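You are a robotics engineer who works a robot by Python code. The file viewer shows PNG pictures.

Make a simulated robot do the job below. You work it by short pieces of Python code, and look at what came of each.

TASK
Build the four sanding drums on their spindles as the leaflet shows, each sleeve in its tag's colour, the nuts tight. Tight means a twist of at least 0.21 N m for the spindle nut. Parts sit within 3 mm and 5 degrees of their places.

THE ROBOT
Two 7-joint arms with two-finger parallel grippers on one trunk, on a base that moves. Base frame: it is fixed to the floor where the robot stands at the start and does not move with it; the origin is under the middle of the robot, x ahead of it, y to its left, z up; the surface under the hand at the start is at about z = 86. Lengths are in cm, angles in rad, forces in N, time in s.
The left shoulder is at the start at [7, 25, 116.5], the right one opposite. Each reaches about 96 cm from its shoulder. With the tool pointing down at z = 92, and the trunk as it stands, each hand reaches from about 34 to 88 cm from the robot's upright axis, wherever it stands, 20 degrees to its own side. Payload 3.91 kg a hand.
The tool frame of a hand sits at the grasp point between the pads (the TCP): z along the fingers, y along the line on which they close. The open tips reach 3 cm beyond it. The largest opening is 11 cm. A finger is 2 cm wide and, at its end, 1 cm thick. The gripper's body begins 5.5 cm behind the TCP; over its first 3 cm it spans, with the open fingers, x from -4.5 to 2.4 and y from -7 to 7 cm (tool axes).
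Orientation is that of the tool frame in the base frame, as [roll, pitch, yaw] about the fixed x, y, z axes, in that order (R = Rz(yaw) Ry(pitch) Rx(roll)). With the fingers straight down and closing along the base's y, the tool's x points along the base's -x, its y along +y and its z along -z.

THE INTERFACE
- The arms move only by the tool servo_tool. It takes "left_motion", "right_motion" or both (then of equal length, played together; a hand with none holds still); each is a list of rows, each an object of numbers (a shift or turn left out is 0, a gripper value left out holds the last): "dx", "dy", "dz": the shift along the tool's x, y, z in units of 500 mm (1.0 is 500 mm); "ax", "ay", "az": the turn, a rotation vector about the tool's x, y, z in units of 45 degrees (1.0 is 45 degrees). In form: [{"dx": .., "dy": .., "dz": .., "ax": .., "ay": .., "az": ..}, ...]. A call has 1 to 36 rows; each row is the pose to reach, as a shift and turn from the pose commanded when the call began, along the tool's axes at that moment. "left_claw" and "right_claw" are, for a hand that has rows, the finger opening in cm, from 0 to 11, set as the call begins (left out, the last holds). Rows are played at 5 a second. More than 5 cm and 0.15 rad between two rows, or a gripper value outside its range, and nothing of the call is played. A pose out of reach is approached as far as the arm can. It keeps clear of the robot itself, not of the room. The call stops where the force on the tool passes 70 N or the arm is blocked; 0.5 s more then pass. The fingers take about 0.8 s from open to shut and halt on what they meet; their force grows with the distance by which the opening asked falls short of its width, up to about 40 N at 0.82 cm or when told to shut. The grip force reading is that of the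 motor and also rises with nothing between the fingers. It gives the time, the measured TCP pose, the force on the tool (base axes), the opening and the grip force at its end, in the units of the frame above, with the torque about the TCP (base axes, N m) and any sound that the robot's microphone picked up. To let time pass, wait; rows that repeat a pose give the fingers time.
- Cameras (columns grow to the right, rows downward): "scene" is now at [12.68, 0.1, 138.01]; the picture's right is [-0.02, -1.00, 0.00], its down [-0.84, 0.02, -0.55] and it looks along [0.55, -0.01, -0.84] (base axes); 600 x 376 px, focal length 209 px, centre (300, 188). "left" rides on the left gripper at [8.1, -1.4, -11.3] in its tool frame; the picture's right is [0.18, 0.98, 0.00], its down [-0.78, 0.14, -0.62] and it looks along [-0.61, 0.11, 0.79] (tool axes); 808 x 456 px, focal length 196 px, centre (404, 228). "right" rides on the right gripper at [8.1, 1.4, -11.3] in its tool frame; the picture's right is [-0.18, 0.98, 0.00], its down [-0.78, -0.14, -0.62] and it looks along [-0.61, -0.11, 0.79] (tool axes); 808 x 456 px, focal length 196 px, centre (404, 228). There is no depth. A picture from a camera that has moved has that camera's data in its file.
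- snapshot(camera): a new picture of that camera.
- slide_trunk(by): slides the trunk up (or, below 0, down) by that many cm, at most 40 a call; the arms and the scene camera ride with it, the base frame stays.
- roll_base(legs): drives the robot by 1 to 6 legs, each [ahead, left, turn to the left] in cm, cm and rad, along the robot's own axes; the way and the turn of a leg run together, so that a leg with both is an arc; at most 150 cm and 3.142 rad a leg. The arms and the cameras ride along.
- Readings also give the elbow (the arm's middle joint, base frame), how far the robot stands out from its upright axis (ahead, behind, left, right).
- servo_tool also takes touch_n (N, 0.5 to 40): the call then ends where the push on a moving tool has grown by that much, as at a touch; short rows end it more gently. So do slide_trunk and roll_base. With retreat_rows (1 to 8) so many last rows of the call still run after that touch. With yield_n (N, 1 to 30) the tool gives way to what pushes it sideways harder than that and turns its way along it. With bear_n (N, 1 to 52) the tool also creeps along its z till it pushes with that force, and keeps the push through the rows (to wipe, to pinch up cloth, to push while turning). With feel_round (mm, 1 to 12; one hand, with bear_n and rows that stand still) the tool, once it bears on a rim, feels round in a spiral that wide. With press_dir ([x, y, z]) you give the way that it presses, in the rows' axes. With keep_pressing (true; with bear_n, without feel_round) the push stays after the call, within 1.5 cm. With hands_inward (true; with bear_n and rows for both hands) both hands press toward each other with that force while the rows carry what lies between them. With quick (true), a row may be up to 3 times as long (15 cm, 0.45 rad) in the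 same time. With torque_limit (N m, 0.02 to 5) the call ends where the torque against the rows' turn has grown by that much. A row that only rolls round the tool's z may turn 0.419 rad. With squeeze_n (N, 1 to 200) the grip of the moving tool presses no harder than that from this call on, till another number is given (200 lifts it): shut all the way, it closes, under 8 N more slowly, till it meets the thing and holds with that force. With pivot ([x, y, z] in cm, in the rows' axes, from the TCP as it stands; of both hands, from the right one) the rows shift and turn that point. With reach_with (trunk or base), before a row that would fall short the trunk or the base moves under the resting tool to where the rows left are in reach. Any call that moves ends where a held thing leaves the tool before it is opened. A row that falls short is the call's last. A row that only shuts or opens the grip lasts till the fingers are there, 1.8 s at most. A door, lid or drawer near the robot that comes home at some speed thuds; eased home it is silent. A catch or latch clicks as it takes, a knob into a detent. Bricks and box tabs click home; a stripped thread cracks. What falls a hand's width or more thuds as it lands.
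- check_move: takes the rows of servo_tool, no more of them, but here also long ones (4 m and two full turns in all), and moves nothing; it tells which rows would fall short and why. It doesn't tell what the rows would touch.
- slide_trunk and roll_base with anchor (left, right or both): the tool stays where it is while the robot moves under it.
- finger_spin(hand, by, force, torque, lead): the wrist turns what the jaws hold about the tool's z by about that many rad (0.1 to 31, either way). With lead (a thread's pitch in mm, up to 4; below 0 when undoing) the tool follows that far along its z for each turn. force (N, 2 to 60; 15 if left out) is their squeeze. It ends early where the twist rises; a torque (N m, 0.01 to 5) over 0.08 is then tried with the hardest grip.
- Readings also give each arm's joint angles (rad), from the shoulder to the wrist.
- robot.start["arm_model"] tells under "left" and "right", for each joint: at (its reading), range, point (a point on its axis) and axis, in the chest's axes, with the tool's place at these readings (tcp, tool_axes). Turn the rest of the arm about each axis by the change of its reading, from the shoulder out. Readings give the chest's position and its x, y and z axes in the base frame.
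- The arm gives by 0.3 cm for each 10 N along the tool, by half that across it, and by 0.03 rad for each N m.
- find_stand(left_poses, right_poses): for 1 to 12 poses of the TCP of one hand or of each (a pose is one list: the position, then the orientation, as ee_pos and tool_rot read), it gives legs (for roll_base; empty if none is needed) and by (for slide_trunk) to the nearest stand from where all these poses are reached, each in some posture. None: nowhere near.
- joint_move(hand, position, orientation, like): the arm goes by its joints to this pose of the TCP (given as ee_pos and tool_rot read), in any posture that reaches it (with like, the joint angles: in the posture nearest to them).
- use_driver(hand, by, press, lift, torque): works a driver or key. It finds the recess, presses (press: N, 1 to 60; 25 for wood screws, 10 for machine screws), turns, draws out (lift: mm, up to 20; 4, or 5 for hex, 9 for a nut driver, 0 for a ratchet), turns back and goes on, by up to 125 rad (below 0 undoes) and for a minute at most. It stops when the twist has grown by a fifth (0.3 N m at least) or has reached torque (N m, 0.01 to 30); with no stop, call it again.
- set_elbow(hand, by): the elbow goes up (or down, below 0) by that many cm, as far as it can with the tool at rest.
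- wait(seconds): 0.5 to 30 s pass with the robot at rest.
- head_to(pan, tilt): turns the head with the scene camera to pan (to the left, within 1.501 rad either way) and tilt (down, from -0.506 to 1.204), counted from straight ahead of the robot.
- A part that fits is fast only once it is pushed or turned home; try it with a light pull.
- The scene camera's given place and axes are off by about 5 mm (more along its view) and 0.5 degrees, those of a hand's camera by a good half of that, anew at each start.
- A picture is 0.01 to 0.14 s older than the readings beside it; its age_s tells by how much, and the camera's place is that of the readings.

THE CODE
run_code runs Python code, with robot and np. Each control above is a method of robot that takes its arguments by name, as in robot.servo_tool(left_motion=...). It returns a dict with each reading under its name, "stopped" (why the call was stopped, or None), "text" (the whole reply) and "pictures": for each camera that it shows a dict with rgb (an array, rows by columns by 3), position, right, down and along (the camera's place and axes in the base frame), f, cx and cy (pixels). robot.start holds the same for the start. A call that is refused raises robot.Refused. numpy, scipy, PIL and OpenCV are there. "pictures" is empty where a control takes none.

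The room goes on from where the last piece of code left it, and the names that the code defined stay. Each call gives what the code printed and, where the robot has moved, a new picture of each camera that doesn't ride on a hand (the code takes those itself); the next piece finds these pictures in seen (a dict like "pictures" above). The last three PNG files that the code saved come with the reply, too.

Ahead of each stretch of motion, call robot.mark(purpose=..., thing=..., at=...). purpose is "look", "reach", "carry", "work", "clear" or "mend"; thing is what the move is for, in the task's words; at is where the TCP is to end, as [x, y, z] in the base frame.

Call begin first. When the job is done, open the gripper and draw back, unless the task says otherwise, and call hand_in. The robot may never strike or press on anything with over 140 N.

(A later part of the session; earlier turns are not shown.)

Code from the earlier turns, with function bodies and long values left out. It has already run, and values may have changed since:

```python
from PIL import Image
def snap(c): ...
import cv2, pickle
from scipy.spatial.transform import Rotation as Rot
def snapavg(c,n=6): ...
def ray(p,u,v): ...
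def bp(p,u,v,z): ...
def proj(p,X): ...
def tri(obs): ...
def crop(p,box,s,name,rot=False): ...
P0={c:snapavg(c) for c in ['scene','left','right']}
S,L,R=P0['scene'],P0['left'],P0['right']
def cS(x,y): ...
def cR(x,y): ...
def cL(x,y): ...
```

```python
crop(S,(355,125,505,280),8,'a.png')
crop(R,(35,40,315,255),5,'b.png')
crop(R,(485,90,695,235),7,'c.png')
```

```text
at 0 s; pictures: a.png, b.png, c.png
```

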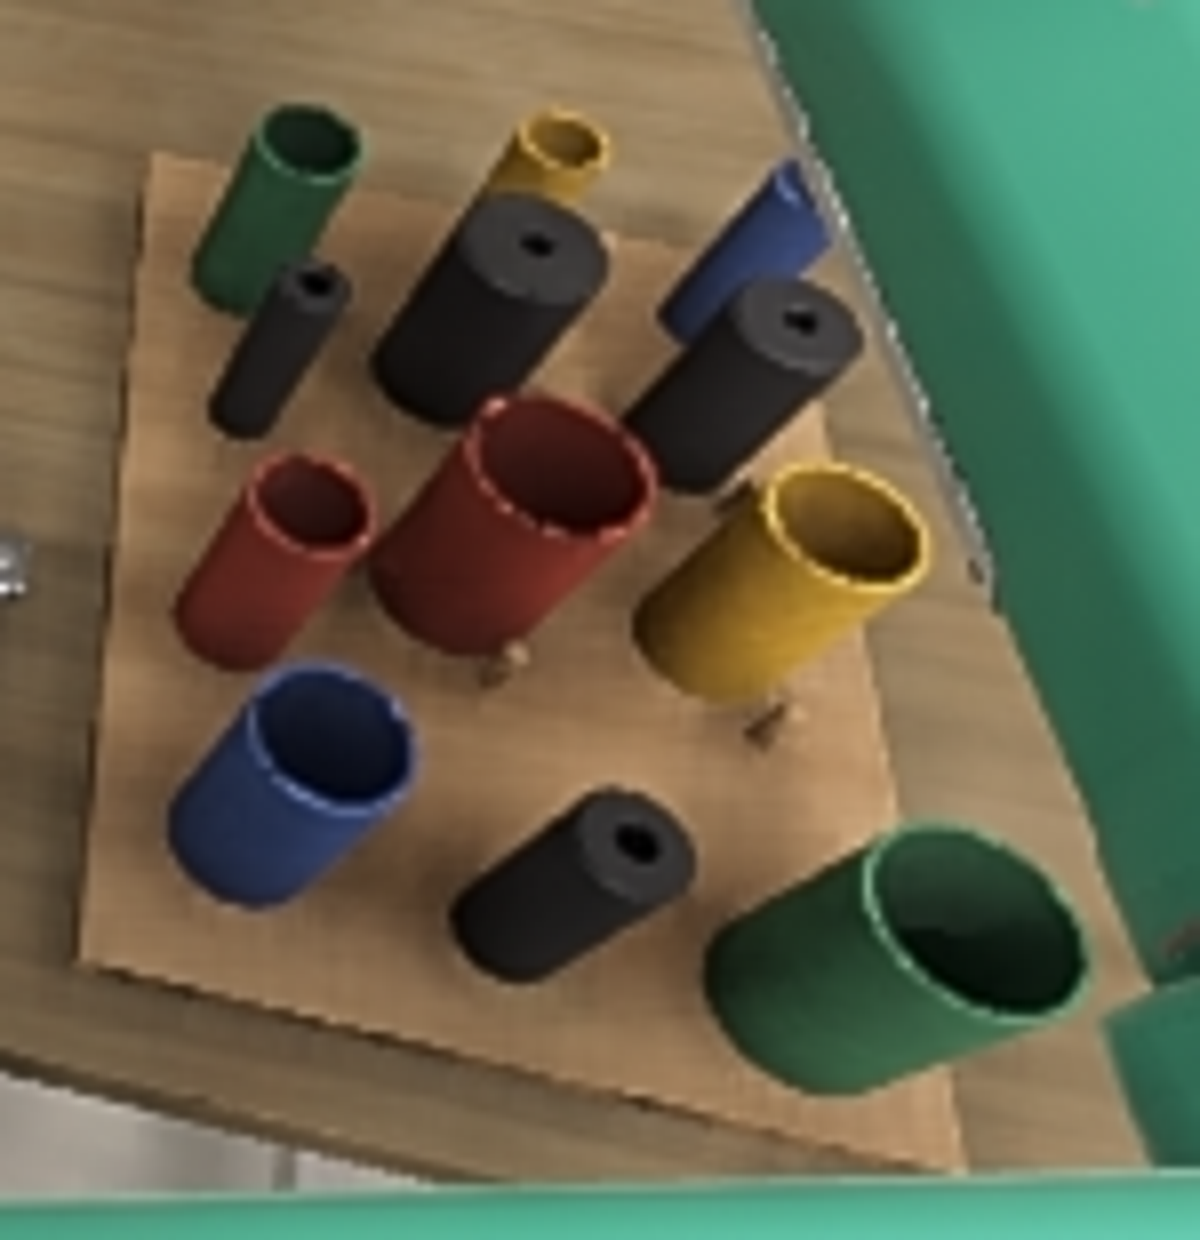

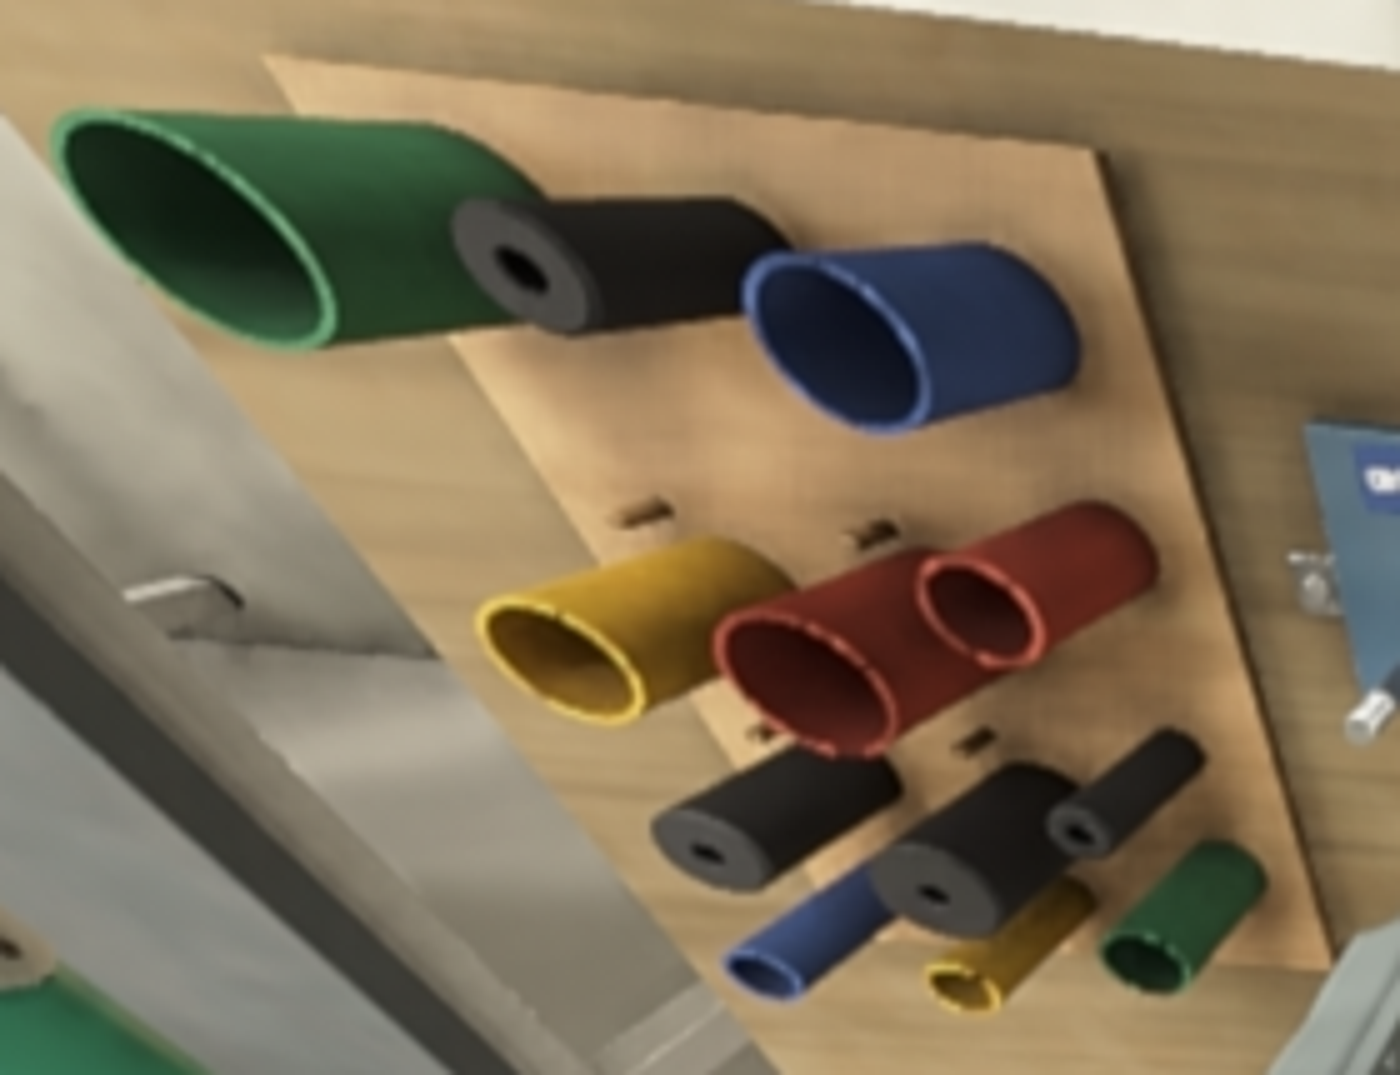

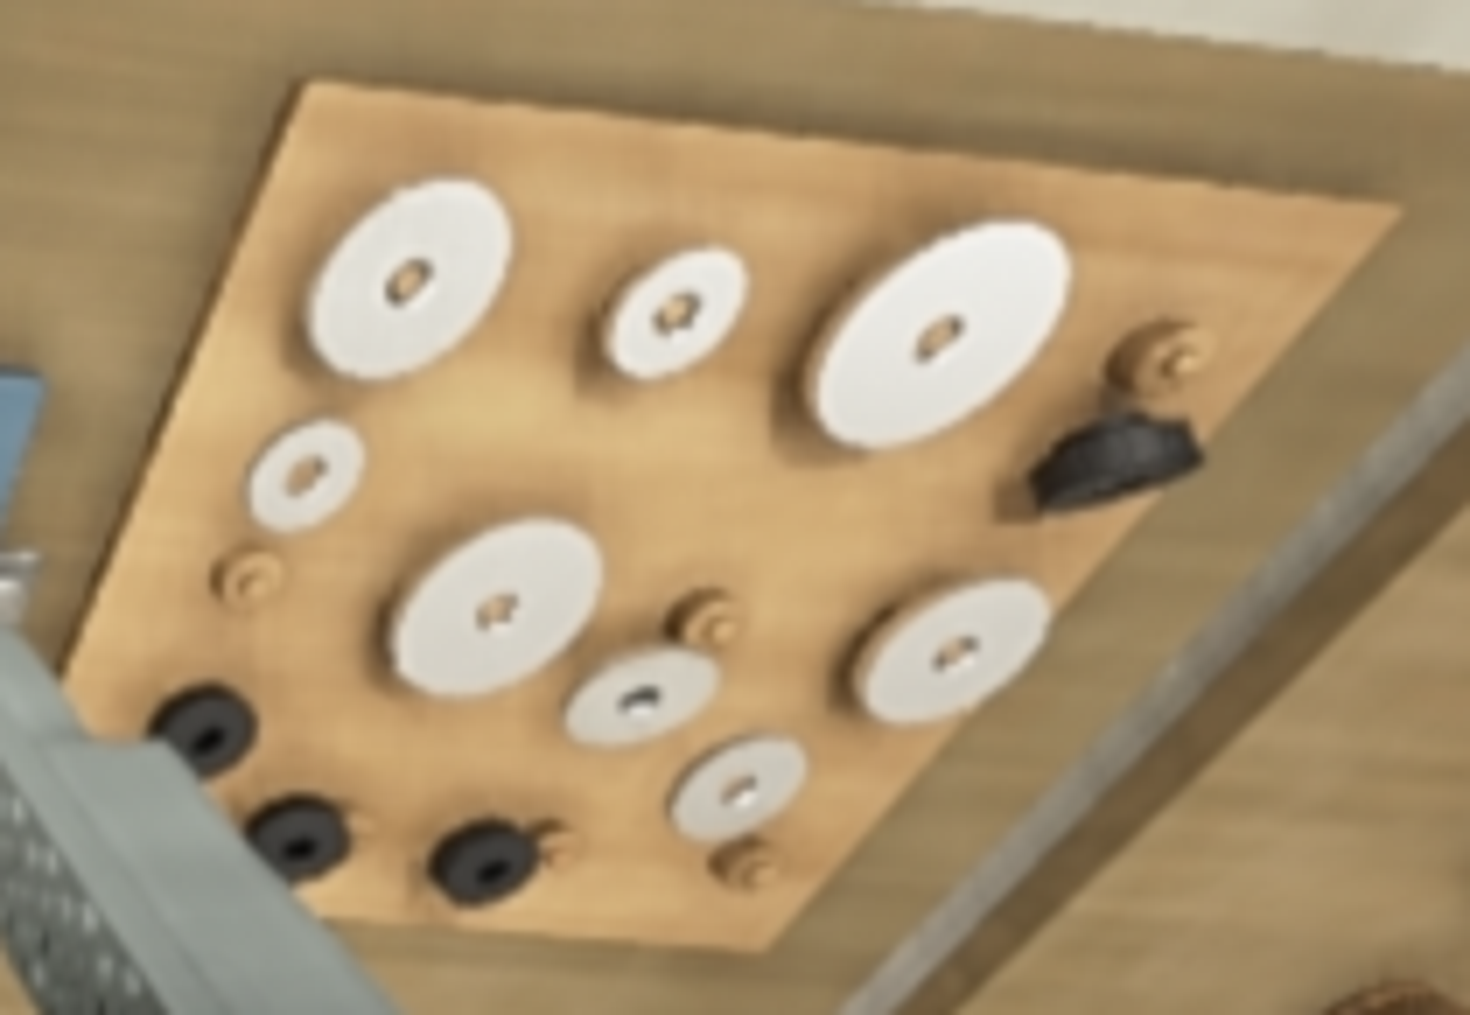

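```python
def cS(x,y): return (S,355+x/8,125+y/8)
def cR(x,y): return (R,35+x/5,40+y/5)
items={'green_s':((311,143),(1146,962)),'yellow_s':((563,143),(963,986)),'drum_big':((537,245),(934,893)),'drum_41':((801,322),(707,853)),'drum_small':((319,286),(1079,832)),
'red_s':((311,503),(981,612)),'red_b':((561,466),(806,682)),'yellow_b':((846,526),(562,660)),'blue_b':((333,737),(837,343)),'drum33':((637,844),(520,267)),'green_b':((978,922),(196,230))}
for k,(a,b) in items.items(): 
    X,e=tri([cS(*a),cR(*b)]); print(k,X.round(1),e)
print('blue_s',bp(*cR(764,971),95).round(1))
print('tray',tri([cS(80,958),cR(1093,152)]),tri([cS(152,152),cR(1330,968)]))
def cL(x,y): return (L,270+x/7,70+y/7)
def cR2(x,y): return (R,485+x/7,90+y/7)
it={'wA':((265,325),(410,281)),'wB':((522,454),(677,314)),'wC':((753,561),(940,337)),'wD':((258,502),(306,476)),'wE':((451,695),(497,608)),'wF':((622,835),(641,698)),'wG':((860,871),(955,652)),'wH':((749,953),(739,790)),
'n1':((206,739),(208,738)),'n3':((521,961),(490,869)),'n4':((930,733),(1118,463)),'c1':((157,95),(307,82)),'c2':((1125,594),(1403,207)),'c3':((830,1122),(768,952))}
for k,(a,b) in it.items(): 
    X,e=tri([cL(*a),cR2(*b)]); print(k,X.round(1),e)

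ST={'r':robot.start}
def upd(r):
    ST['r']=r; return r
def Rm(rpy): return Rot.from_euler('xyz',rpy).as_matrix()
def pose(h,r=None):
    r=r or ST['r']; return np.array(r[h+'_ee_pos'],float),Rm(r[h+'_tool_rot'])
R0=np.diag([-1.,1,-1])
def Rz(a): return Rot.from_euler('z',a,degrees=True).as_matrix()
def Ry(a): return Rot.from_euler('y',a,degrees=True).as_matrix()
def Rx(a): return Rot.from_euler('x',a,degrees=True).as_matrix()
def Rd(yaw=0,pitch=0,roll=0):
    "fingers down; pitch>0 swings the fingers forward (away from the camera side), then yaw"
    return Rz(yaw)@Ry(-pitch)@Rx(roll)@R0
def row(p0,Ra,p,Rb):
    d=Ra.T@(np.asarray(p)-p0)/50; a=Rot.from_matrix(Ra.T@Rb).as_rotvec()/(np.pi/4)
    return dict(dx=float(d[0]),dy=float(d[1]),dz=float(d[2]),ax=float(a[0]),ay=float(a[1]),az=float(a[2]))
def path(p0,Ra,wps,step=4.0,astep=0.13,blend=3.0,n=None):
    "smooth path through waypoints [(p,R)], corners rounded; returns poses per row"
    ps=[np.array(p0,float)]+[np.array(w[0],float) for w in wps]; Rs=[Ra]+[w[1] for w in wps]
    from scipy.spatial.transform import Slerp
    cost=[max(np.linalg.norm(ps[i+1]-ps[i])/step,np.linalg.norm(Rot.from_matrix(Rs[i].T@Rs[i+1]).as_rotvec())/astep,1e-3) for i in range(len(wps))]
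    s=np.r_[0,np.cumsum(cost)]; sl=Slerp(s,Rot.from_matrix(Rs)); ps=np.array(ps)
    f=lambda t: np.stack([np.interp(t,s,ps[:,k]) for k in range(3)],-1)
    N=n or max(2,int(np.ceil(s[-1]+1.5)))
    u=np.arange(1,N+1)/N; e=min(0.3,1.5/N)
    g=np.where(u<e,u*u/(2*e),np.where(u>1-e,(1-e)-(1-u)**2/(2*e),u-e/2))/(1-e)
    out=[]
    for t in np.clip(g*s[-1],0,s[-1]):
        w=min(blend/step,t,s[-1]-t)
        p=f(np.linspace(t-w,t+w,11)).mean(0) if w>0 else f(t)
        out.append((p,sl(t).as_matrix()))
    return out
def show(r,h):
    for k in ([h] if isinstance(h,str) else h):
        p,Rr=pose(k,r)
        print(k,'t',r['time'],'pos',p,'rot',r[k+'_tool_rot'],'F',r[k+'_contact_force'],'T',r[k+'_torque'],'w',r[k+'_grip_width'],'gf',r[k+'_gripper_force'],'stop',r['stopped'])
def mk(h,wps,**kw):
    p0,Ra=pose(h); return [row(p0,Ra,p,Rb) for p,Rb in path(p0,Ra,wps,**kw)]
def go(h,wps,claw=None,step=4.0,astep=0.13,blend=3.0,n=None,hold=0,quiet=False,**kw):
    rows=mk(h,wps,step=step,astep=astep,blend=blend,n=n); rows+= [rows[-1]]*hold
    a={h+'_motion':rows}
    if claw is not None: a[h+'_claw']=claw
    r=upd(robot.servo_tool(**a,**kw))
    if not quiet: show(r,h)
    return r
def go2(wl,wr,cl=None,cr=None,step=4.0,astep=0.13,blend=3.0,**kw):
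    n=max(len(mk('left',wl,step=step,astep=astep)),len(mk('right',wr,step=step,astep=astep)))
    a={'left_motion':mk('left',wl,step=step,astep=astep,blend=blend,n=n),'right_motion':mk('right',wr,step=step,astep=astep,blend=blend,n=n)}
    if cl is not None: a['left_claw']=cl
    if cr is not None: a['right_claw']=cr
    r=upd(robot.servo_tool(**a,**kw)); show(r,['left','right']); return r
def chk(h,wps,**kw):
    p0,Ra=pose(h)
    r=robot.check_move(**{h+'_motion':[row(p0,Ra,p,Rb) for p,Rb in wps]}); print(r['text'][:900])
chk('right',[((45,-28,112),Rd(-15))])
chk('left',[((70,27,108),Rd(-15,45))])
chk('left',[((53,35,100),Rd(-15,0)),((53,35,90),Rd(-15,0)),((52,16,105),Rd(-15,0)),((45,-10,105),Rd(-15,0)),((45,-10,92),Rd(-15,0))])
```

```text
green_s [ 55.4 -27.7  95.1] [array([-0.6,  0.9]), array([-0.7,  1.1])]
yellow_s [ 55.3 -36.7  95. ] [array([-0.6,  1. ]), array([-0.7,  1.2])]
drum_big [ 50.5 -34.1  95.1] [array([-0.6,  0.8]), array([-0.7,  1.1])]
drum_41 [ 47.1 -42.   94.8] [array([-0.6,  0.7]), array([-0.7,  1. ])]
drum_small [ 48.9 -26.2  95.1] [array([-0.5,  0.7]), array([-0.7,  1. ])]
red_s [ 40.3 -23.7  95.1] [array([-0.4,  0.4]), array([-0.5,  0.6])]
red_b [ 41.5 -31.8  95. ] [array([-0.6,  0.7]), array([-0.7,  1. ])]
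yellow_b [ 39.3 -40.   94.7] [array([-0.6,  0.7]), array([-0.7,  0.9])]
blue_b [ 32.5 -22.2  94.9] [array([-0.3,  0.3]), array([-0.4,  0.5])]
drum33 [ 29.3 -29.8  94.7] [array([-0.3,  0.3]), array([-0.4,  0.5])]
green_b [ 26.9 -38.2  94.5] [array([-0.5,  0.5]), array([-0.7,  0.8])]
blue_s [ 52.6 -44.4  95. ]
tray (array([ 28.93208075, -16.48457035,  87.16530224]), [array([ 0.1, -0. ]), array([ 0.1, -0.1])]) (array([ 61.7766623 , -25.37044058,  88.39891639]), [array([-0.5,  0.7]), array([-0.5,  0.9])])
wA [46.4 31.6 88.4] [array([-0.1,  0.7]), array([ 0.1, -0.7])]
wB [48.5 38.8 88.5] [array([-0.1,  0.6]), array([ 0.2, -0.7])]
wC [50.4 46.  88.6] [array([-0.2,  0.6]), array([ 0.2, -0.8])]
wD [51.7 30.5 87.5] [array([-0.1,  0.6]), array([ 0.1, -0.7])]
wE [56.5 36.5 88.5] [array([-0.1,  0.6]), array([ 0.1, -0.6])]
wF [60.9 42.2 88.1] [array([-0.1,  0.4]), array([ 0. , -0.5])]
wG [60.5 50.8 88.6] [array([-0.2,  0.5]), array([ 0.1, -0.7])]
wH [65.4 47.1 87.6] [array([-0.2,  0.7]), array([ 0. , -0.8])]
n1 [59.4 28.4 88.8] [array([-0.1,  0.5]), array([ 0. , -0.5])]
n3 [66.5 38.8 88.8] [array([-0.1,  0.4]), array([-0. , -0.5])]
n4 [54.9 52.4 88.7] [array([-0.2,  0.6]), array([ 0.2, -0.8])]
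c1 [41.5 28.8 86.9] [array([0. , 0.5]), array([ 0.1, -0.5])]
c2 [49.7 58.  87.1] [array([-0.2,  0.5]), array([ 0.3, -0.7])]
c3 [73.5 51.3 87.2] [array([-0.2,  0.7]), array([-0. , -0.8])]
every row is in reach
every row is in reach
left hand would fall short: row 4, 5 (row 4: joint 1, 2 at its end (1 is at the shoulder); short by 21.2 cm and 0.0 rad; another posture of the arm reaches the last pose; with reach_with the robot looks for a place from which the rows are in reach)
at 0 s; pictures: scene
```

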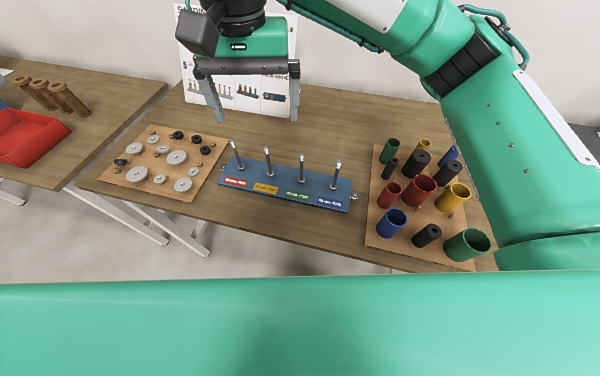

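```python
robot.mark(purpose='reach',thing='rubber drums on the right tray (clearing the view of the leaflet)',at=[47,-33,112])
r=go('right',[((47,-33,112),Rd(-15))],claw=8)
print(r['right_joint angles'],r['right_elbow'],r['pictures'].keys())
P1={c:snapavg(c) for c in ['scene','right']}
crop(P1['scene'],(165,0,310,125),9,'a.png')
crop(P1['right'],(0,0,808,456),2,'b.png')
```

```text
right t 3.5 pos [ 46.68 -32.97 111.88] rot [3.139, 0.004, 2.879] F [-0.4, 0.9, -0.1] T [-0.02, -0.01, -0.03] w 8.0 gf 0.0 stop None
[1.789, 1.162, -1.405, 2.072, -1.316, 1.84, -1.925] [23.98, -61.08, 120.46] dict_keys([])
at 4 s; pictures: scene, a.png, b.png
```

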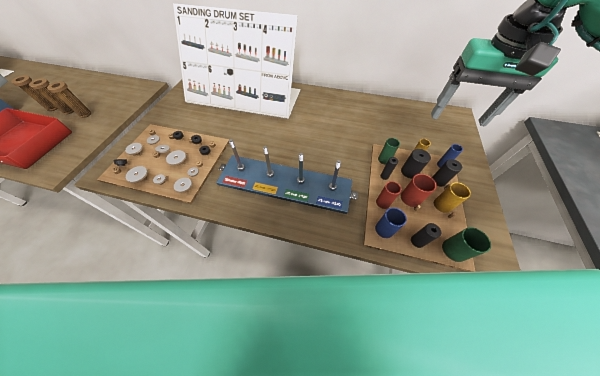

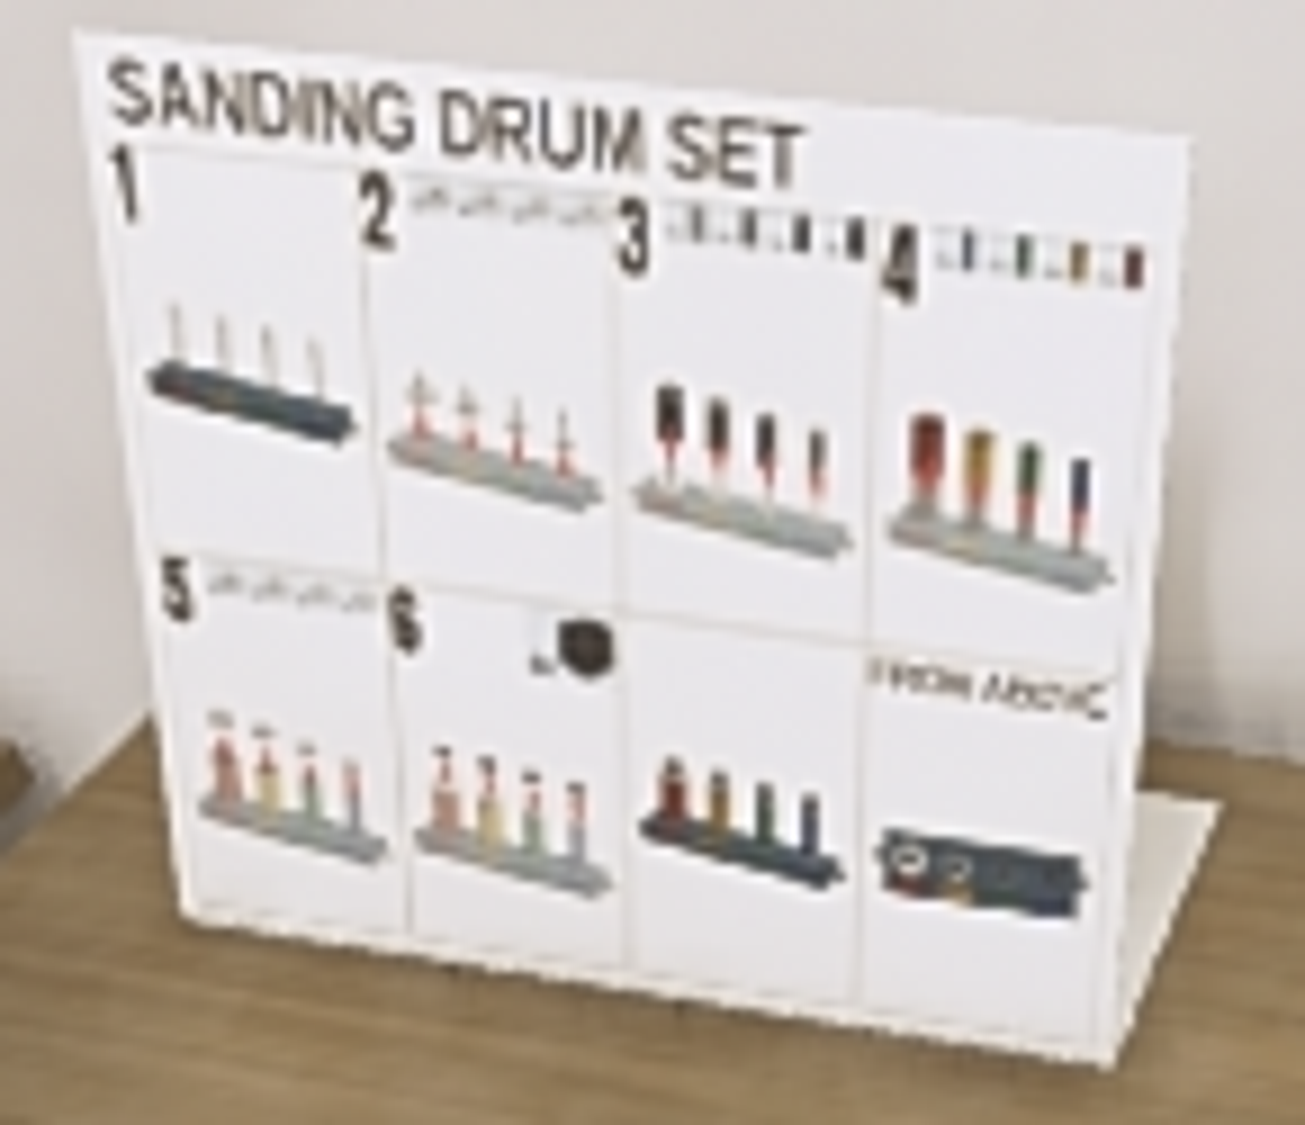

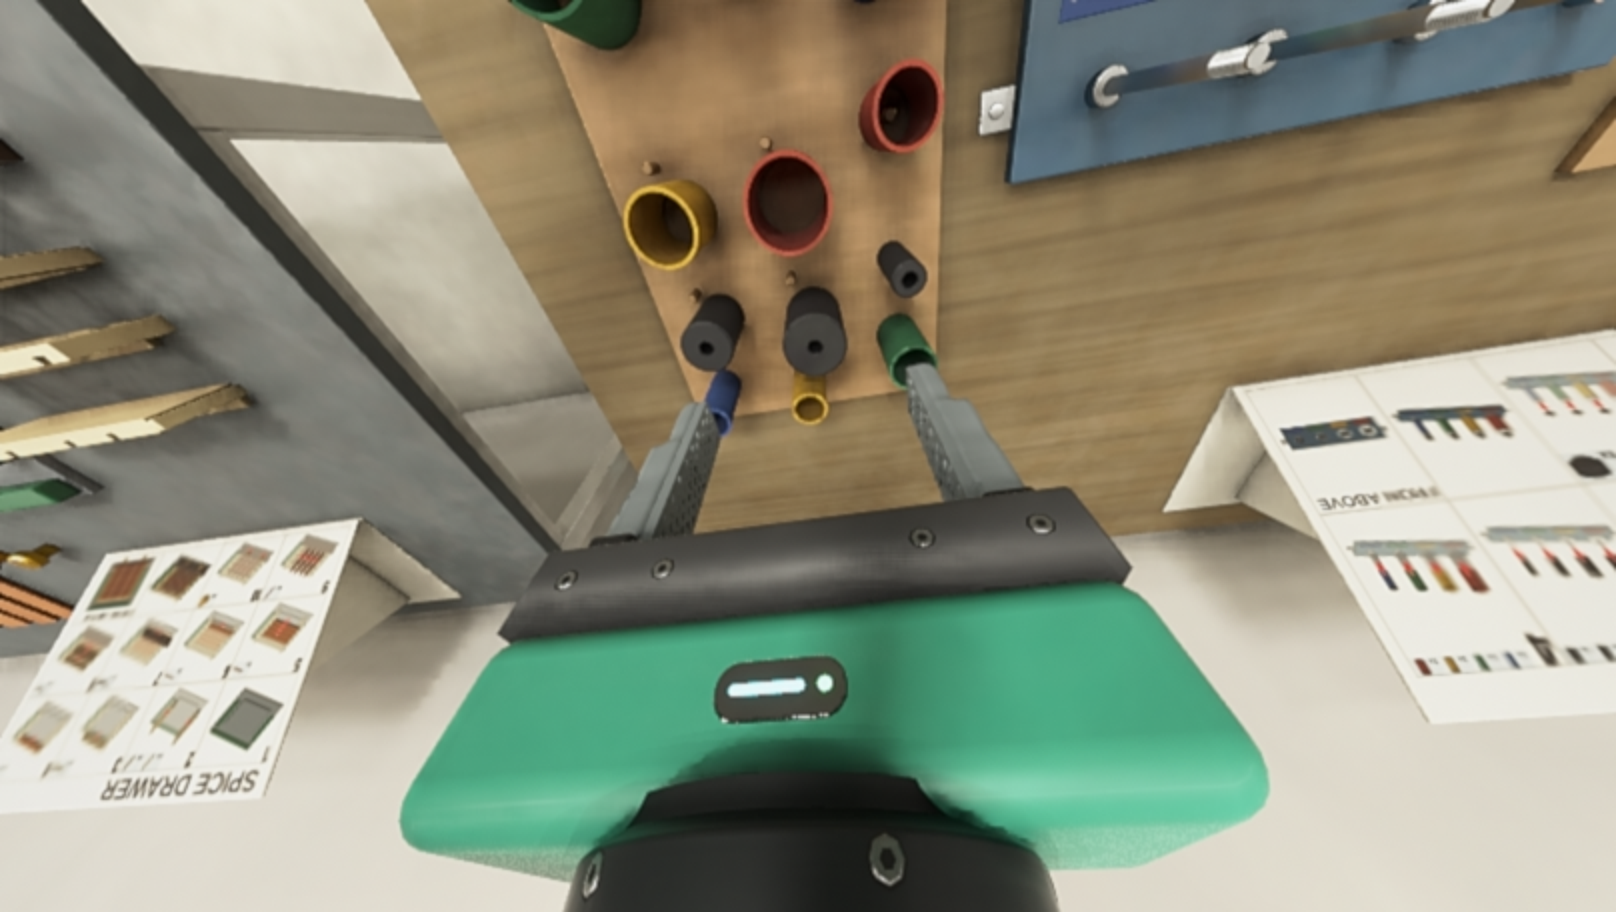

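```python
from scipy import ndimage as ndi, optimize as opt
def ortho(p,c,half,z,res=0.02):
    "top view of plane z about c; picture up = +x, left = +y"
    n=int(2*half/res); g=(np.arange(n)+.5)*res-half
    X=np.stack(np.broadcast_arrays(c[0]-g[:,None],c[1]-g[None,:],z),-1)
    uv=proj(p,X).astype(np.float32)-0.5
    return cv2.remap(p['rgb'],uv[...,0],uv[...,1],cv2.INTER_CUBIC)
def samp(p,X,ch=None):
    uv=proj(p,X)-0.5
    im=p['rgb'].astype(float)
    return np.stack([ndi.map_coordinates(im[...,k],[uv[...,1],uv[...,0]],order=1,mode='nearest') for k in range(3)],-1)
def fitdisc(p,c,z,r0,feat,dr=0.8,sign=-1,ang=None,it=3):
    "fit circle in plane z; feat(rgb)-> scalar; sign -1: falls outward"
    c=np.array(c[:2],float); r=r0
    a=np.radians(np.arange(0,360,6) if ang is None else ang)
    for _ in range(it):
        rs=np.arange(max(0.02,r-dr),r+dr,0.01)
        X=np.stack(np.broadcast_arrays(c[0]+np.cos(a)[:,None]*rs,c[1]+np.sin(a)[:,None]*rs,z),-1)
        v=feat(samp(p,X)); g=ndi.gaussian_filter1d(v,6,axis=1,order=1,mode='nearest')*sign
        k=g.argmax(1); pts=X[np.arange(len(a)),k,:2]
        s=opt.least_squares(lambda q:np.linalg.norm(pts-q[:2],axis=1)-q[2],[*c,r],loss='cauchy',f_scale=0.04)
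        c=s.x[:2]; r=s.x[2]; dr=max(0.3,dr*0.6)
    return c,r,np.median(np.abs(s.fun))
W={'A':(46.4,31.6,88.4),'B':(48.5,38.8,88.5),'C':(50.4,46,88.6),'D':(51.7,30.5,87.5),'E':(56.5,36.5,88.5),'F':(60.9,42.2,88.1),'G':(60.5,50.8,88.6),'H':(65.4,47.1,87.6)}
fb=lambda x:x[...,2]
for k,c in W.items():
    o=[]
    for p in (L,R,S):
        cc,r,e=fitdisc(p,c,c[2],2.2,fb,dr=1.2); o.append((cc.round(2),round(2*r,2),round(e,3)))
    print(k,o)
Image.fromarray(np.hstack([ortho(L,(57,40),18,88.3,0.04),ortho(R,(57,40),18,88.3,0.04)])).save('a.png')
crop(P1['right'],(600,150,808,370),6,'b.png',True)
```

```text
A [(array([46.37, 31.59]), np.float64(4.77), np.float64(0.018)), (array([46.59, 31.65]), np.float64(4.82), np.float64(0.021)), (array([46.66, 32.1 ]), np.float64(3.36), np.float64(0.267))]
B [(array([48.45, 38.86]), np.float64(3.15), np.float64(0.015)), (array([48.67, 38.86]), np.float64(3.2), np.float64(0.031)), (array([49.3 , 40.16]), np.float64(3.17), np.float64(0.042))]
C [(array([50.34, 46.  ]), np.float64(5.61), np.float64(0.025)), (array([50.57, 45.99]), np.float64(5.68), np.float64(0.021)), (array([50.26, 47.1 ]), np.float64(4.17), np.float64(0.185))]
D [(array([51.63, 30.48]), np.float64(3.1), np.float64(0.026)), (array([51.89, 30.51]), np.float64(3.15), np.float64(0.025)), (array([52.61, 31.59]), np.float64(3.2), np.float64(0.045))]
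E [(array([56.51, 36.5 ]), np.float64(5.62), np.float64(0.027)), (array([56.8 , 36.52]), np.float64(5.72), np.float64(0.036)), (array([57.67, 37.78]), np.float64(5.83), np.float64(0.036))]
F [(array([60.7 , 42.24]), np.float64(3.4), np.float64(0.092)), (array([60.95, 42.33]), np.float64(3.65), np.float64(0.16)), (array([61.61, 43.42]), np.float64(3.83), np.float64(0.05))]
G [(array([60.51, 50.89]), np.float64(4.73), np.float64(0.027)), (array([60.77, 50.91]), np.float64(4.79), np.float64(0.03)), (array([60.66, 51.04]), np.float64(2.45), np.float64(0.085))]
H [(array([65.34, 47.18]), np.float64(3.87), np.float64(0.031)), (array([65.71, 47.21]), np.float64(3.94), np.float64(0.048)), (array([64.16, 46.81]), np.float64(5.1), np.float64(0.194))]
at 4 s; pictures: a.png, b.png
```

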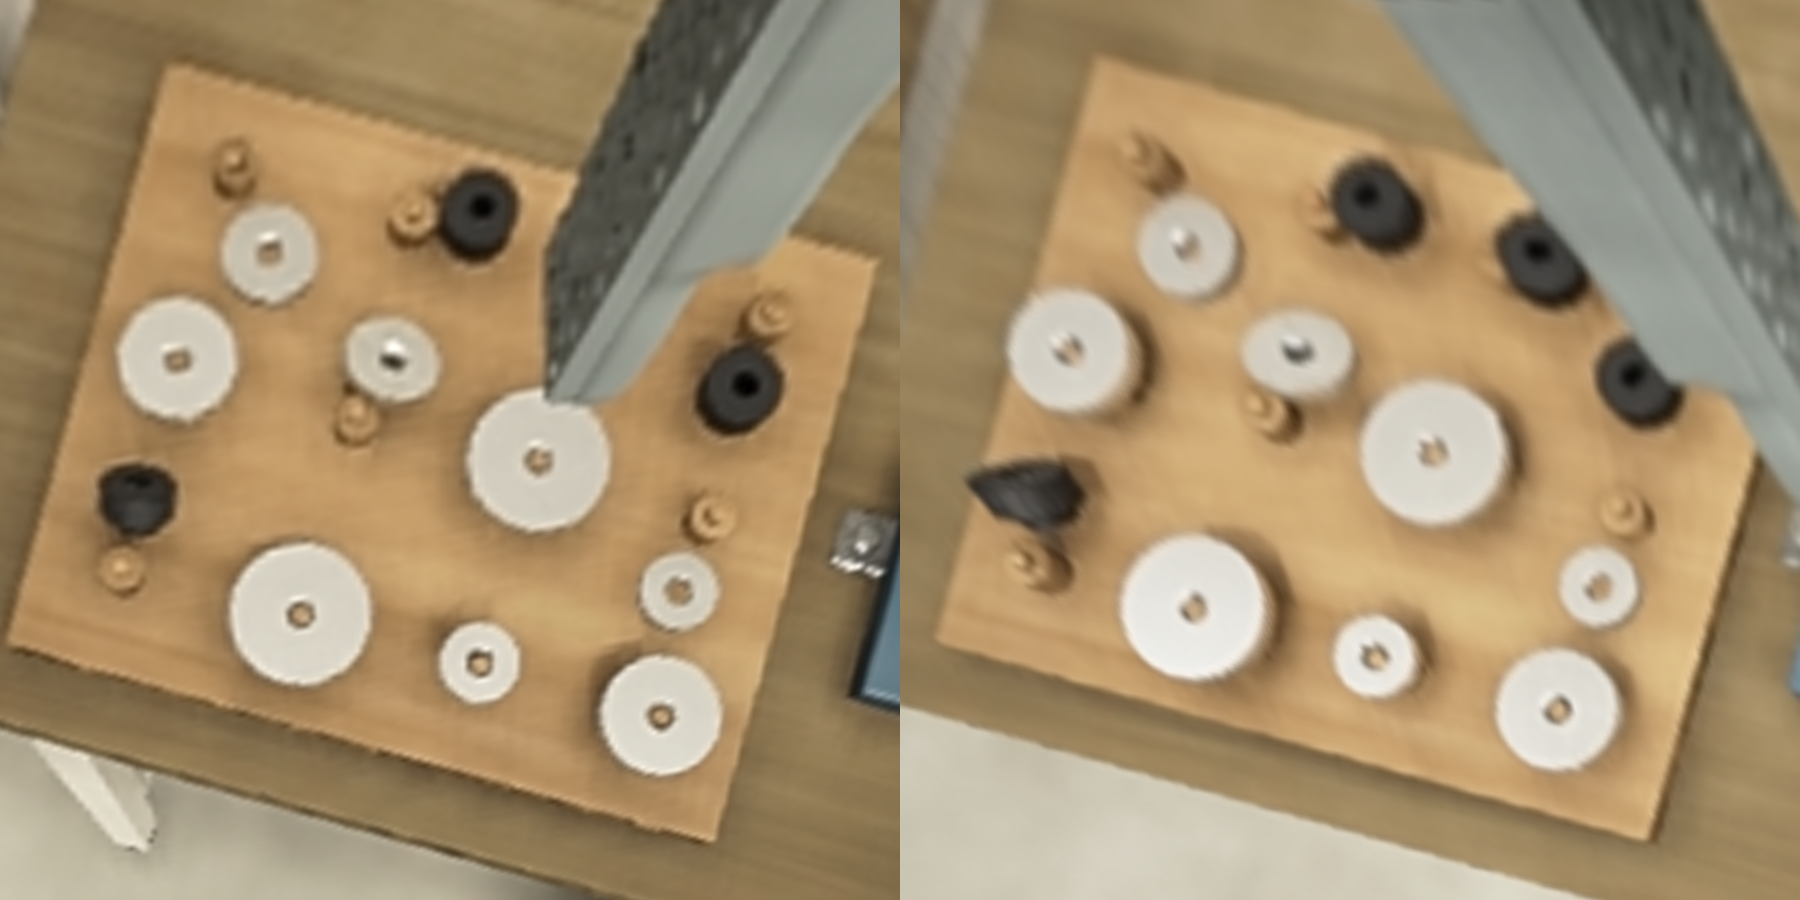

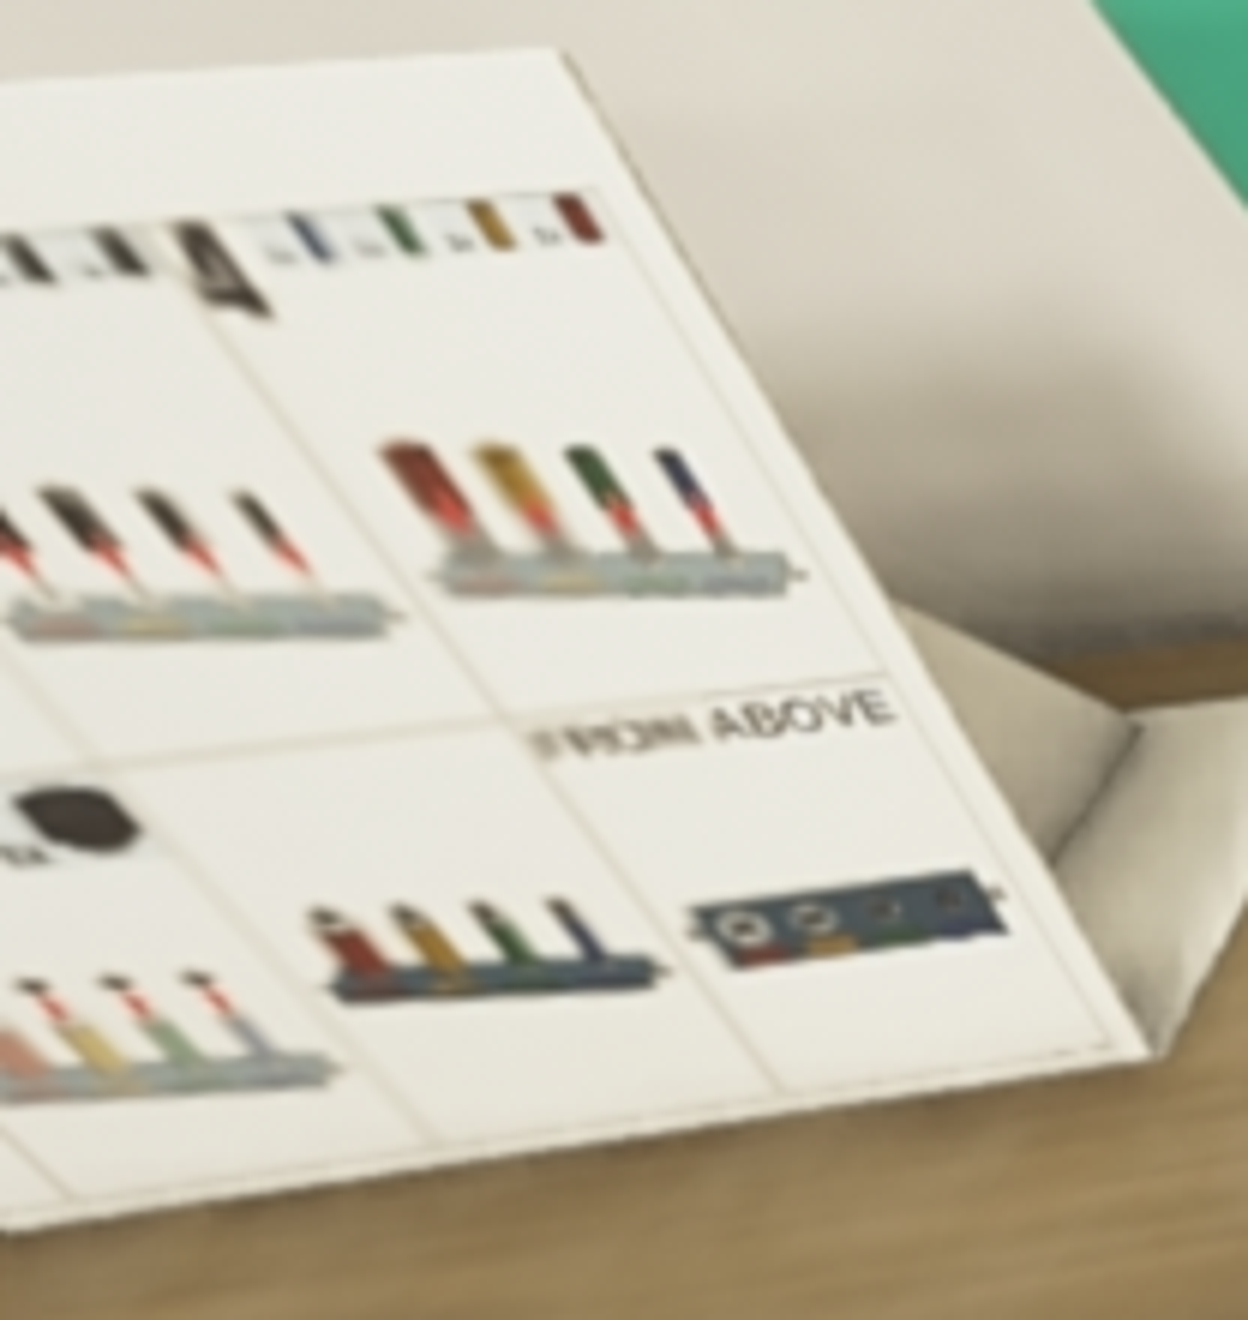

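```python
AM=robot.start['arm_model']
def fk(h,q,chest=None,cax=None):
    m=AM[h]; T=np.eye(4); pts=[]
    for i in range(7):
        a=np.array(m['axis'][i],float); a/=np.linalg.norm(a); p=np.array(m['point'][i],float)
        pts.append(T[:3,:3]@p+T[:3,3])
        Ri=Rot.from_rotvec(a*(q[i]-m['at'][i])).as_matrix(); Ti=np.eye(4); Ti[:3,:3]=Ri; Ti[:3,3]=p-Ri@p; T=T@Ti
    c=np.array(ST['r']['chest position'] if chest is None else chest); C=np.array(ST['r']['chest axes']).T
    tcp=T[:3,:3]@np.array(m['tcp'])+T[:3,3]; Rt=T[:3,:3]@np.array(m['tool_axes']).T
    return c+C@tcp,C@Rt,[c+C@p for p in pts]
print(fk('right',ST['r']['right_joint angles'])[:2],pose('right'))
def ik(h,p,Rt,q0,chest=None,wq=0.02,ez=None):
    rg=np.array(AM[h]['range']); mid=rg.mean(1); hw=(rg[:,1]-rg[:,0])/2
    def f(q):
        a,b,pts=fk(h,q,chest)
        e=[a-p,Rot.from_matrix(Rt.T@b).as_rotvec()*30,wq*((q-mid)/hw)**3*5]
        if ez is not None: e.append([0.1*(pts[3][2]-ez)])
        return np.concatenate(e)
    s=opt.least_squares(f,np.clip(q0,rg[:,0]+1e-3,rg[:,1]-1e-3),bounds=(rg[:,0],rg[:,1]))
    return s.x,np.linalg.norm(s.fun[:6]),fk(h,s.x,chest)[2][3]
q0=[1.2,0.8,1.2,1.8,1.3,-1.8,1.3]
for dz in (0,10,18):
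    ch=np.array(ST['r']['chest position'])+[0,0,dz]
    print('dz',dz)
    for p,y in [((50,46,90),-15),((65,47,90),-15),((46,31,90),-15),((52,16.5,95),-15),((45,-10,95),-15),((45,-10,106),-15),((45,-10,106),-60),((45,-10,106),30)]:
        q,e,el=ik('left',np.array(p),Rd(y),q0,ch); print('L',p,y,q.round(2),round(e,2),el.round(0))
    for p,y in [((29.3,-29.8,95),-15),((53,-44,95),-15),((52,16.5,97),-15),((52,16.5,108),-15),((52,16.5,108),30)]:
        q,e,el=ik('right',np.array(p),Rd(y),ST['r']['right_joint angles'],ch); print('R',p,y,q.round(2),round(e,2),el.round(0))
```

```text
(array([ 46.41199266, -33.29804916, 112.15076159]), array([[-0.96519244,  0.26151413,  0.00746497],
       [ 0.26153197,  0.96518889,  0.00368846],
       [-0.00624073,  0.00551207, -0.99998731]])) (array([ 46.68, -32.97, 111.88]), array([[-0.96571248,  0.25957431,  0.00453587],
       [ 0.25958312,  0.96571966,  0.00146544],
       [-0.00399999,  0.00259263, -0.99998864]]))
dz 0
L (50, 46, 90) -15 [ 1.26  1.34 -1.41  1.88  1.46 -1.46  0.28] 0.0 [ 18.  63. 113.]
L (65, 47, 90) -15 [ 1.42  1.01 -1.54  1.35  1.52 -1.46  0.08] 0.0 [ 30.  58. 113.]
L (46, 31, 90) -15 [ 1.39  1.16 -1.58  2.15  1.41 -1.46  0.73] 0.0 [ 24.  61. 113.]
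L (52, 16.5, 95) -15 [ 1.64  0.74 -1.73  1.97  1.58 -1.45  0.96] 0.0 [ 38.  50. 119.]
L (45, -10, 95) -15 [ 1.67  0.09 -1.73  1.78  1.64 -1.4   1.41] 0.0 [ 47.  26. 120.]
L (45, -10, 106) -15 [ 1.89  0.1  -1.67  1.76  1.87 -1.45  1.36] 0.0 [ 45.  27. 129.]
L (45, -10, 106) -60 [ 1.89  0.1  -1.67  1.76  1.87 -1.45  0.58] 0.0 [ 45.  27. 129.]
L (45, -10, 106) 30 [ 1.92  0.1  -1.7   1.76  1.89 -1.42  2.14] 0.0 [ 45.  27. 130.]
R (29.3, -29.8, 95) -15 [ 2.21  1.27 -2.38  2.51 -1.55  1.33 -1.72] 4.06 [ 18. -63. 123.]
R (53, -44, 95) -15 [ 1.54  1.26 -1.6   1.84 -1.6   1.52 -2.3 ] 0.0 [ 21. -63. 116.]
R (52, 16.5, 97) -15 [ 1.7  -0.09 -1.74  1.4  -1.41  1.42 -1.41] 0.0 [ 46. -20. 121.]
R (52, 16.5, 108) -15 [ 1.92 -0.09 -1.72  1.36 -1.19  1.48 -1.47] 0.0 [ 44. -20. 130.]
R (52, 16.5, 108) 30 [ 1.9  -0.09 -1.69  1.36 -1.22  1.5  -2.24] 0.0 [ 45. -20. 129.]
dz 10
L (50, 46, 90) -15 [ 0.97  1.27 -1.31  1.8   1.33 -1.3   0.27] 0.0 [ 18.  62. 119.]
L (65, 47, 90) -15 [ 1.19  0.95 -1.42  1.26  1.41 -1.35  0.05] 0.0 [ 30.  56. 118.]
L (46, 31, 90) -15 [ 1.08  1.11 -1.49  2.06  1.21 -1.36  0.71] 0.0 [ 24.  60. 117.]
L (52, 16.5, 95) -15 [ 1.39  0.73 -1.69  1.92  1.36 -1.4   0.96] 0.0 [ 38.  50. 121.]
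L (45, -10, 95) -15 [ 1.43  0.09 -1.76  1.73  1.4  -1.4   1.41] 0.0 [ 47.  26. 121.]
L (45, -10, 106) -15 [ 1.69  0.09 -1.73  1.78  1.66 -1.4   1.41] 0.0 [ 47.  27. 131.]
L (45, -10, 106) -60 [ 1.69  0.09 -1.73  1.78  1.66 -1.4   0.63] 0.0 [ 47.  27. 131.]
L (45, -10, 106) 30 [ 1.7   0.09 -1.74  1.78  1.67 -1.39  2.2 ] 0.0 [ 47.  26. 131.]
R (29.3, -29.8, 95) -15 [ 1.47  1.31 -2.    2.51 -2.    1.3  -1.61] 1.54 [ 19. -63. 124.]
R (53, -44, 95) -15 [ 1.28  1.23 -1.54  1.79 -1.72  1.36 -2.3 ] 0.0 [ 22. -62. 122.]
R (52, 16.5, 97) -15 [ 1.49 -0.09 -1.75  1.37 -1.62  1.39 -1.41] 0.0 [ 46. -19. 123.]
R (52, 16.5, 108) -15 [ 1.72 -0.09 -1.74  1.4  -1.39  1.42 -1.41] 0.0 [ 46. -20. 132.]
R (52, 16.5, 108) 30 [ 1.71 -0.09 -1.72  1.4  -1.4   1.43 -2.2 ] 0.0 [ 46. -20. 132.]
dz 18
L (50, 46, 90) -15 [ 0.78  1.18 -1.24  1.68  1.23 -1.2   0.25] 0.0 [ 19.  61. 123.]
L (65, 47, 90) -15 [ 1.02  0.87 -1.32  1.13  1.33 -1.26 -0.  ] 0.0 [ 31.  54. 121.]
L (46, 31, 90) -15 [ 0.86  1.04 -1.41  1.93  1.07 -1.28  0.68] 0.0 [ 24.  58. 121.]
L (52, 16.5, 95) -15 [ 1.19  0.7  -1.63  1.83  1.2  -1.36  0.92] 0.0 [ 36.  49. 123.]
L (45, -10, 95) -15 [ 1.23  0.09 -1.74  1.64  1.21 -1.4   1.35] 0.0 [ 45.  26. 121.]
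L (45, -10, 106) -15 [ 1.51  0.09 -1.75  1.75  1.47 -1.4   1.42] 0.0 [ 47.  26. 132.]
L (45, -10, 106) -60 [ 1.51  0.09 -1.76  1.75  1.47 -1.39  0.63] 0.0 [ 47.  26. 132.]
L (45, -10, 106) 30 [ 1.5   0.09 -1.74  1.75  1.46 -1.41  2.2 ] 0.0 [ 47.  26. 131.]
R (29.3, -29.8, 95) -15 [ 0.7   1.27 -1.43  2.43 -2.27  1.33 -1.65] 0.0 [ 16. -63. 124.]
R (53, -44, 95) -15 [ 1.12  1.17 -1.53  1.7  -1.81  1.23 -2.31] 0.0 [ 23. -61. 127.]
R (52, 16.5, 97) -15 [ 1.32 -0.11 -1.75  1.28 -1.77  1.36 -1.44] 0.0 [ 45. -19. 124.]
R (52, 16.5, 108) -15 [ 1.55 -0.09 -1.75  1.38 -1.55  1.4  -1.4 ] 0.0 [ 47. -20. 133.]
R (52, 16.5, 108) 30 [ 1.55 -0.09 -1.75  1.38 -1.56  1.4  -2.19] 0.0 [ 47. -20. 133.]
at 4 s; pictures: none, as the robot has not moved
```

```python
robot.mark(purpose='reach',thing='bottom washer 56 mm (trunk up for reach)',at=[50.4,46,99])
r=upd(robot.slide_trunk(by=24,anchor='both')); print(r['text'])
for p,y in [((50.4,46,99),-15),((45,-10,95),-15),((65.4,47,90),-15)]:
    q,e,el=ik('left',np.array(p),Rd(y),q0); print('L',p,y,q.round(2),round(e,2),el.round(0))
chk('left',[((50.4,46,99),Rd(-15,0)),((50.4,46,90),Rd(-15,0)),((52,16,105),Rd(-15,0)),((45,-10,105),Rd(-15,0)),((45,-10,92),Rd(-15,0))])
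```

```text
time: 7.6
left_ee_pos: [44.66, 50.7, 121.62]
left_tool_rot: [-3.138, -0.002, -3.139]
left_contact_force: [-0.4, 0.1, -0.7]
left_torque: [-0.01, -0.01, 0.01]
left_grip_width: 10.99
left_gripper_force: 0.0
left_joint angles: [-0.213, 1.742, 0.098, 1.99, 1.677, -1.395, 0.438]
left_elbow: [10.12, 64.42, 147.19]
right_ee_pos: [46.86, -32.96, 111.91]
right_tool_rot: [-3.141, -0.001, 2.878]
right_contact_force: [-0.4, -0.5, -0.3]
right_torque: [-0.02, 0.01, -0.03]
right_grip_width: 8.0
right_gripper_force: 0.1
right_joint angles: [1.419, 1.189, -1.669, 2.115, -1.749, 1.393, -1.932]
right_elbow: [23.7, -61.5, 137.77]
trunk travel left (down, up): [-84.0, 10.0]
robot x, y, heading: [-0.01, 0.14, -0.003]
stands out: [52.2, 29.0, 72.1, 68.7]
chest position: [0.47, 0.09, 140.65]
chest axes: [[1.0, 0.0, -0.0027], [0.0, 1.0, -0.0004], [0.0027, 0.0004, 1.0]]
head pan, tilt: [-0.023, 0.986]
L (50.4, 46, 99) -15 [ 0.85  1.21 -1.27  1.72  1.27 -1.23  0.26] 0.0 [ 19.  62. 131.]
L (45, -10, 95) -15 [ 1.07  0.08 -1.71  1.54  1.07 -1.4   1.28] 0.0 [ 42.  26. 121.]
L (65.4, 47, 90) -15 [ 0.91  0.77 -1.23  0.97  1.26 -1.2  -0.08] 0.0 [ 31.  51. 123.]
left hand would fall short: row 2, 3, 4, 5 (row 2: joint 1 at its end (1 is at the shoulder); short by 7.9 cm and 0.0 rad; another posture of the arm reaches the last pose; with reach_with the robot looks for a place from which the rows are in reach)
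at 8 s; pictures: scene
```

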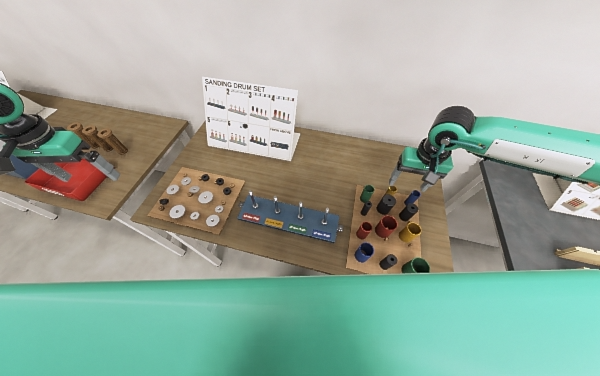

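```python
def rpy(Rr): return [float(a) for a in Rot.from_matrix(Rr).as_euler('xyz')]
r=upd(robot.joint_move(hand='left',position=[50.4,46,100],orientation=rpy(Rd(-15)),like=[0.85,1.21,-1.27,1.72,1.27,-1.23,0.26])); print(r['text'])
LOG=[]
def look(h,n=4,tag=''):
    p=snapavg(h,n); 
    if h!='scene': p['tcp'],p['R']=pose(h); p['w']=ST['r'][h+'_grip_width']
    p['cam']=h; p['tag']=tag; LOG.append(p); return p
for c in P0:
    P0[c]['cam']=c
    if c!='scene': P0[c]['tcp'],P0[c]['R']=pose(c,robot.start)
L1=look('left',tag='hoverC')
crop(L1,(0,0,808,456),2,'a.png')
crop(L1,(250,20,560,260),5,'b.png')
```

```text
time: 11.3
left_ee_pos: [50.44, 45.97, 100.09]
left_tool_rot: [-3.141, -0.001, 2.883]
left_contact_force: [0.3, 0.0, 0.2]
left_torque: [0.02, 0.0, 0.01]
left_grip_width: 10.99
left_gripper_force: 0.1
left_joint angles: [0.833, 1.227, -1.222, 1.752, 1.267, -1.269, 0.271]
left_elbow: [18.54, 62.1, 130.7]
right_ee_pos: [46.73, -33.0, 112.07]
right_tool_rot: [3.141, 0.001, 2.878]
right_contact_force: [0.0, -0.6, 0.6]
right_torque: [-0.01, -0.01, 0.02]
right_grip_width: 8.0
right_gripper_force: 0.1
right_joint angles: [1.417, 1.19, -1.665, 2.119, -1.747, 1.396, -1.932]
right_elbow: [23.7, -61.5, 137.77]
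trunk travel left (down, up): [-84.0, 10.0]
robot x, y, heading: [-0.01, 0.14, -0.003]
stands out: [55.8, 29.0, 69.6, 68.8]
chest position: [0.52, 0.07, 140.61]
chest axes: [[1.0, 0.0, -0.003], [0.0, 1.0, -0.0003], [0.003, 0.0003, 1.0]]
head pan, tilt: [-0.023, 0.986]
at 11 s; pictures: scene, a.png, b.png
```

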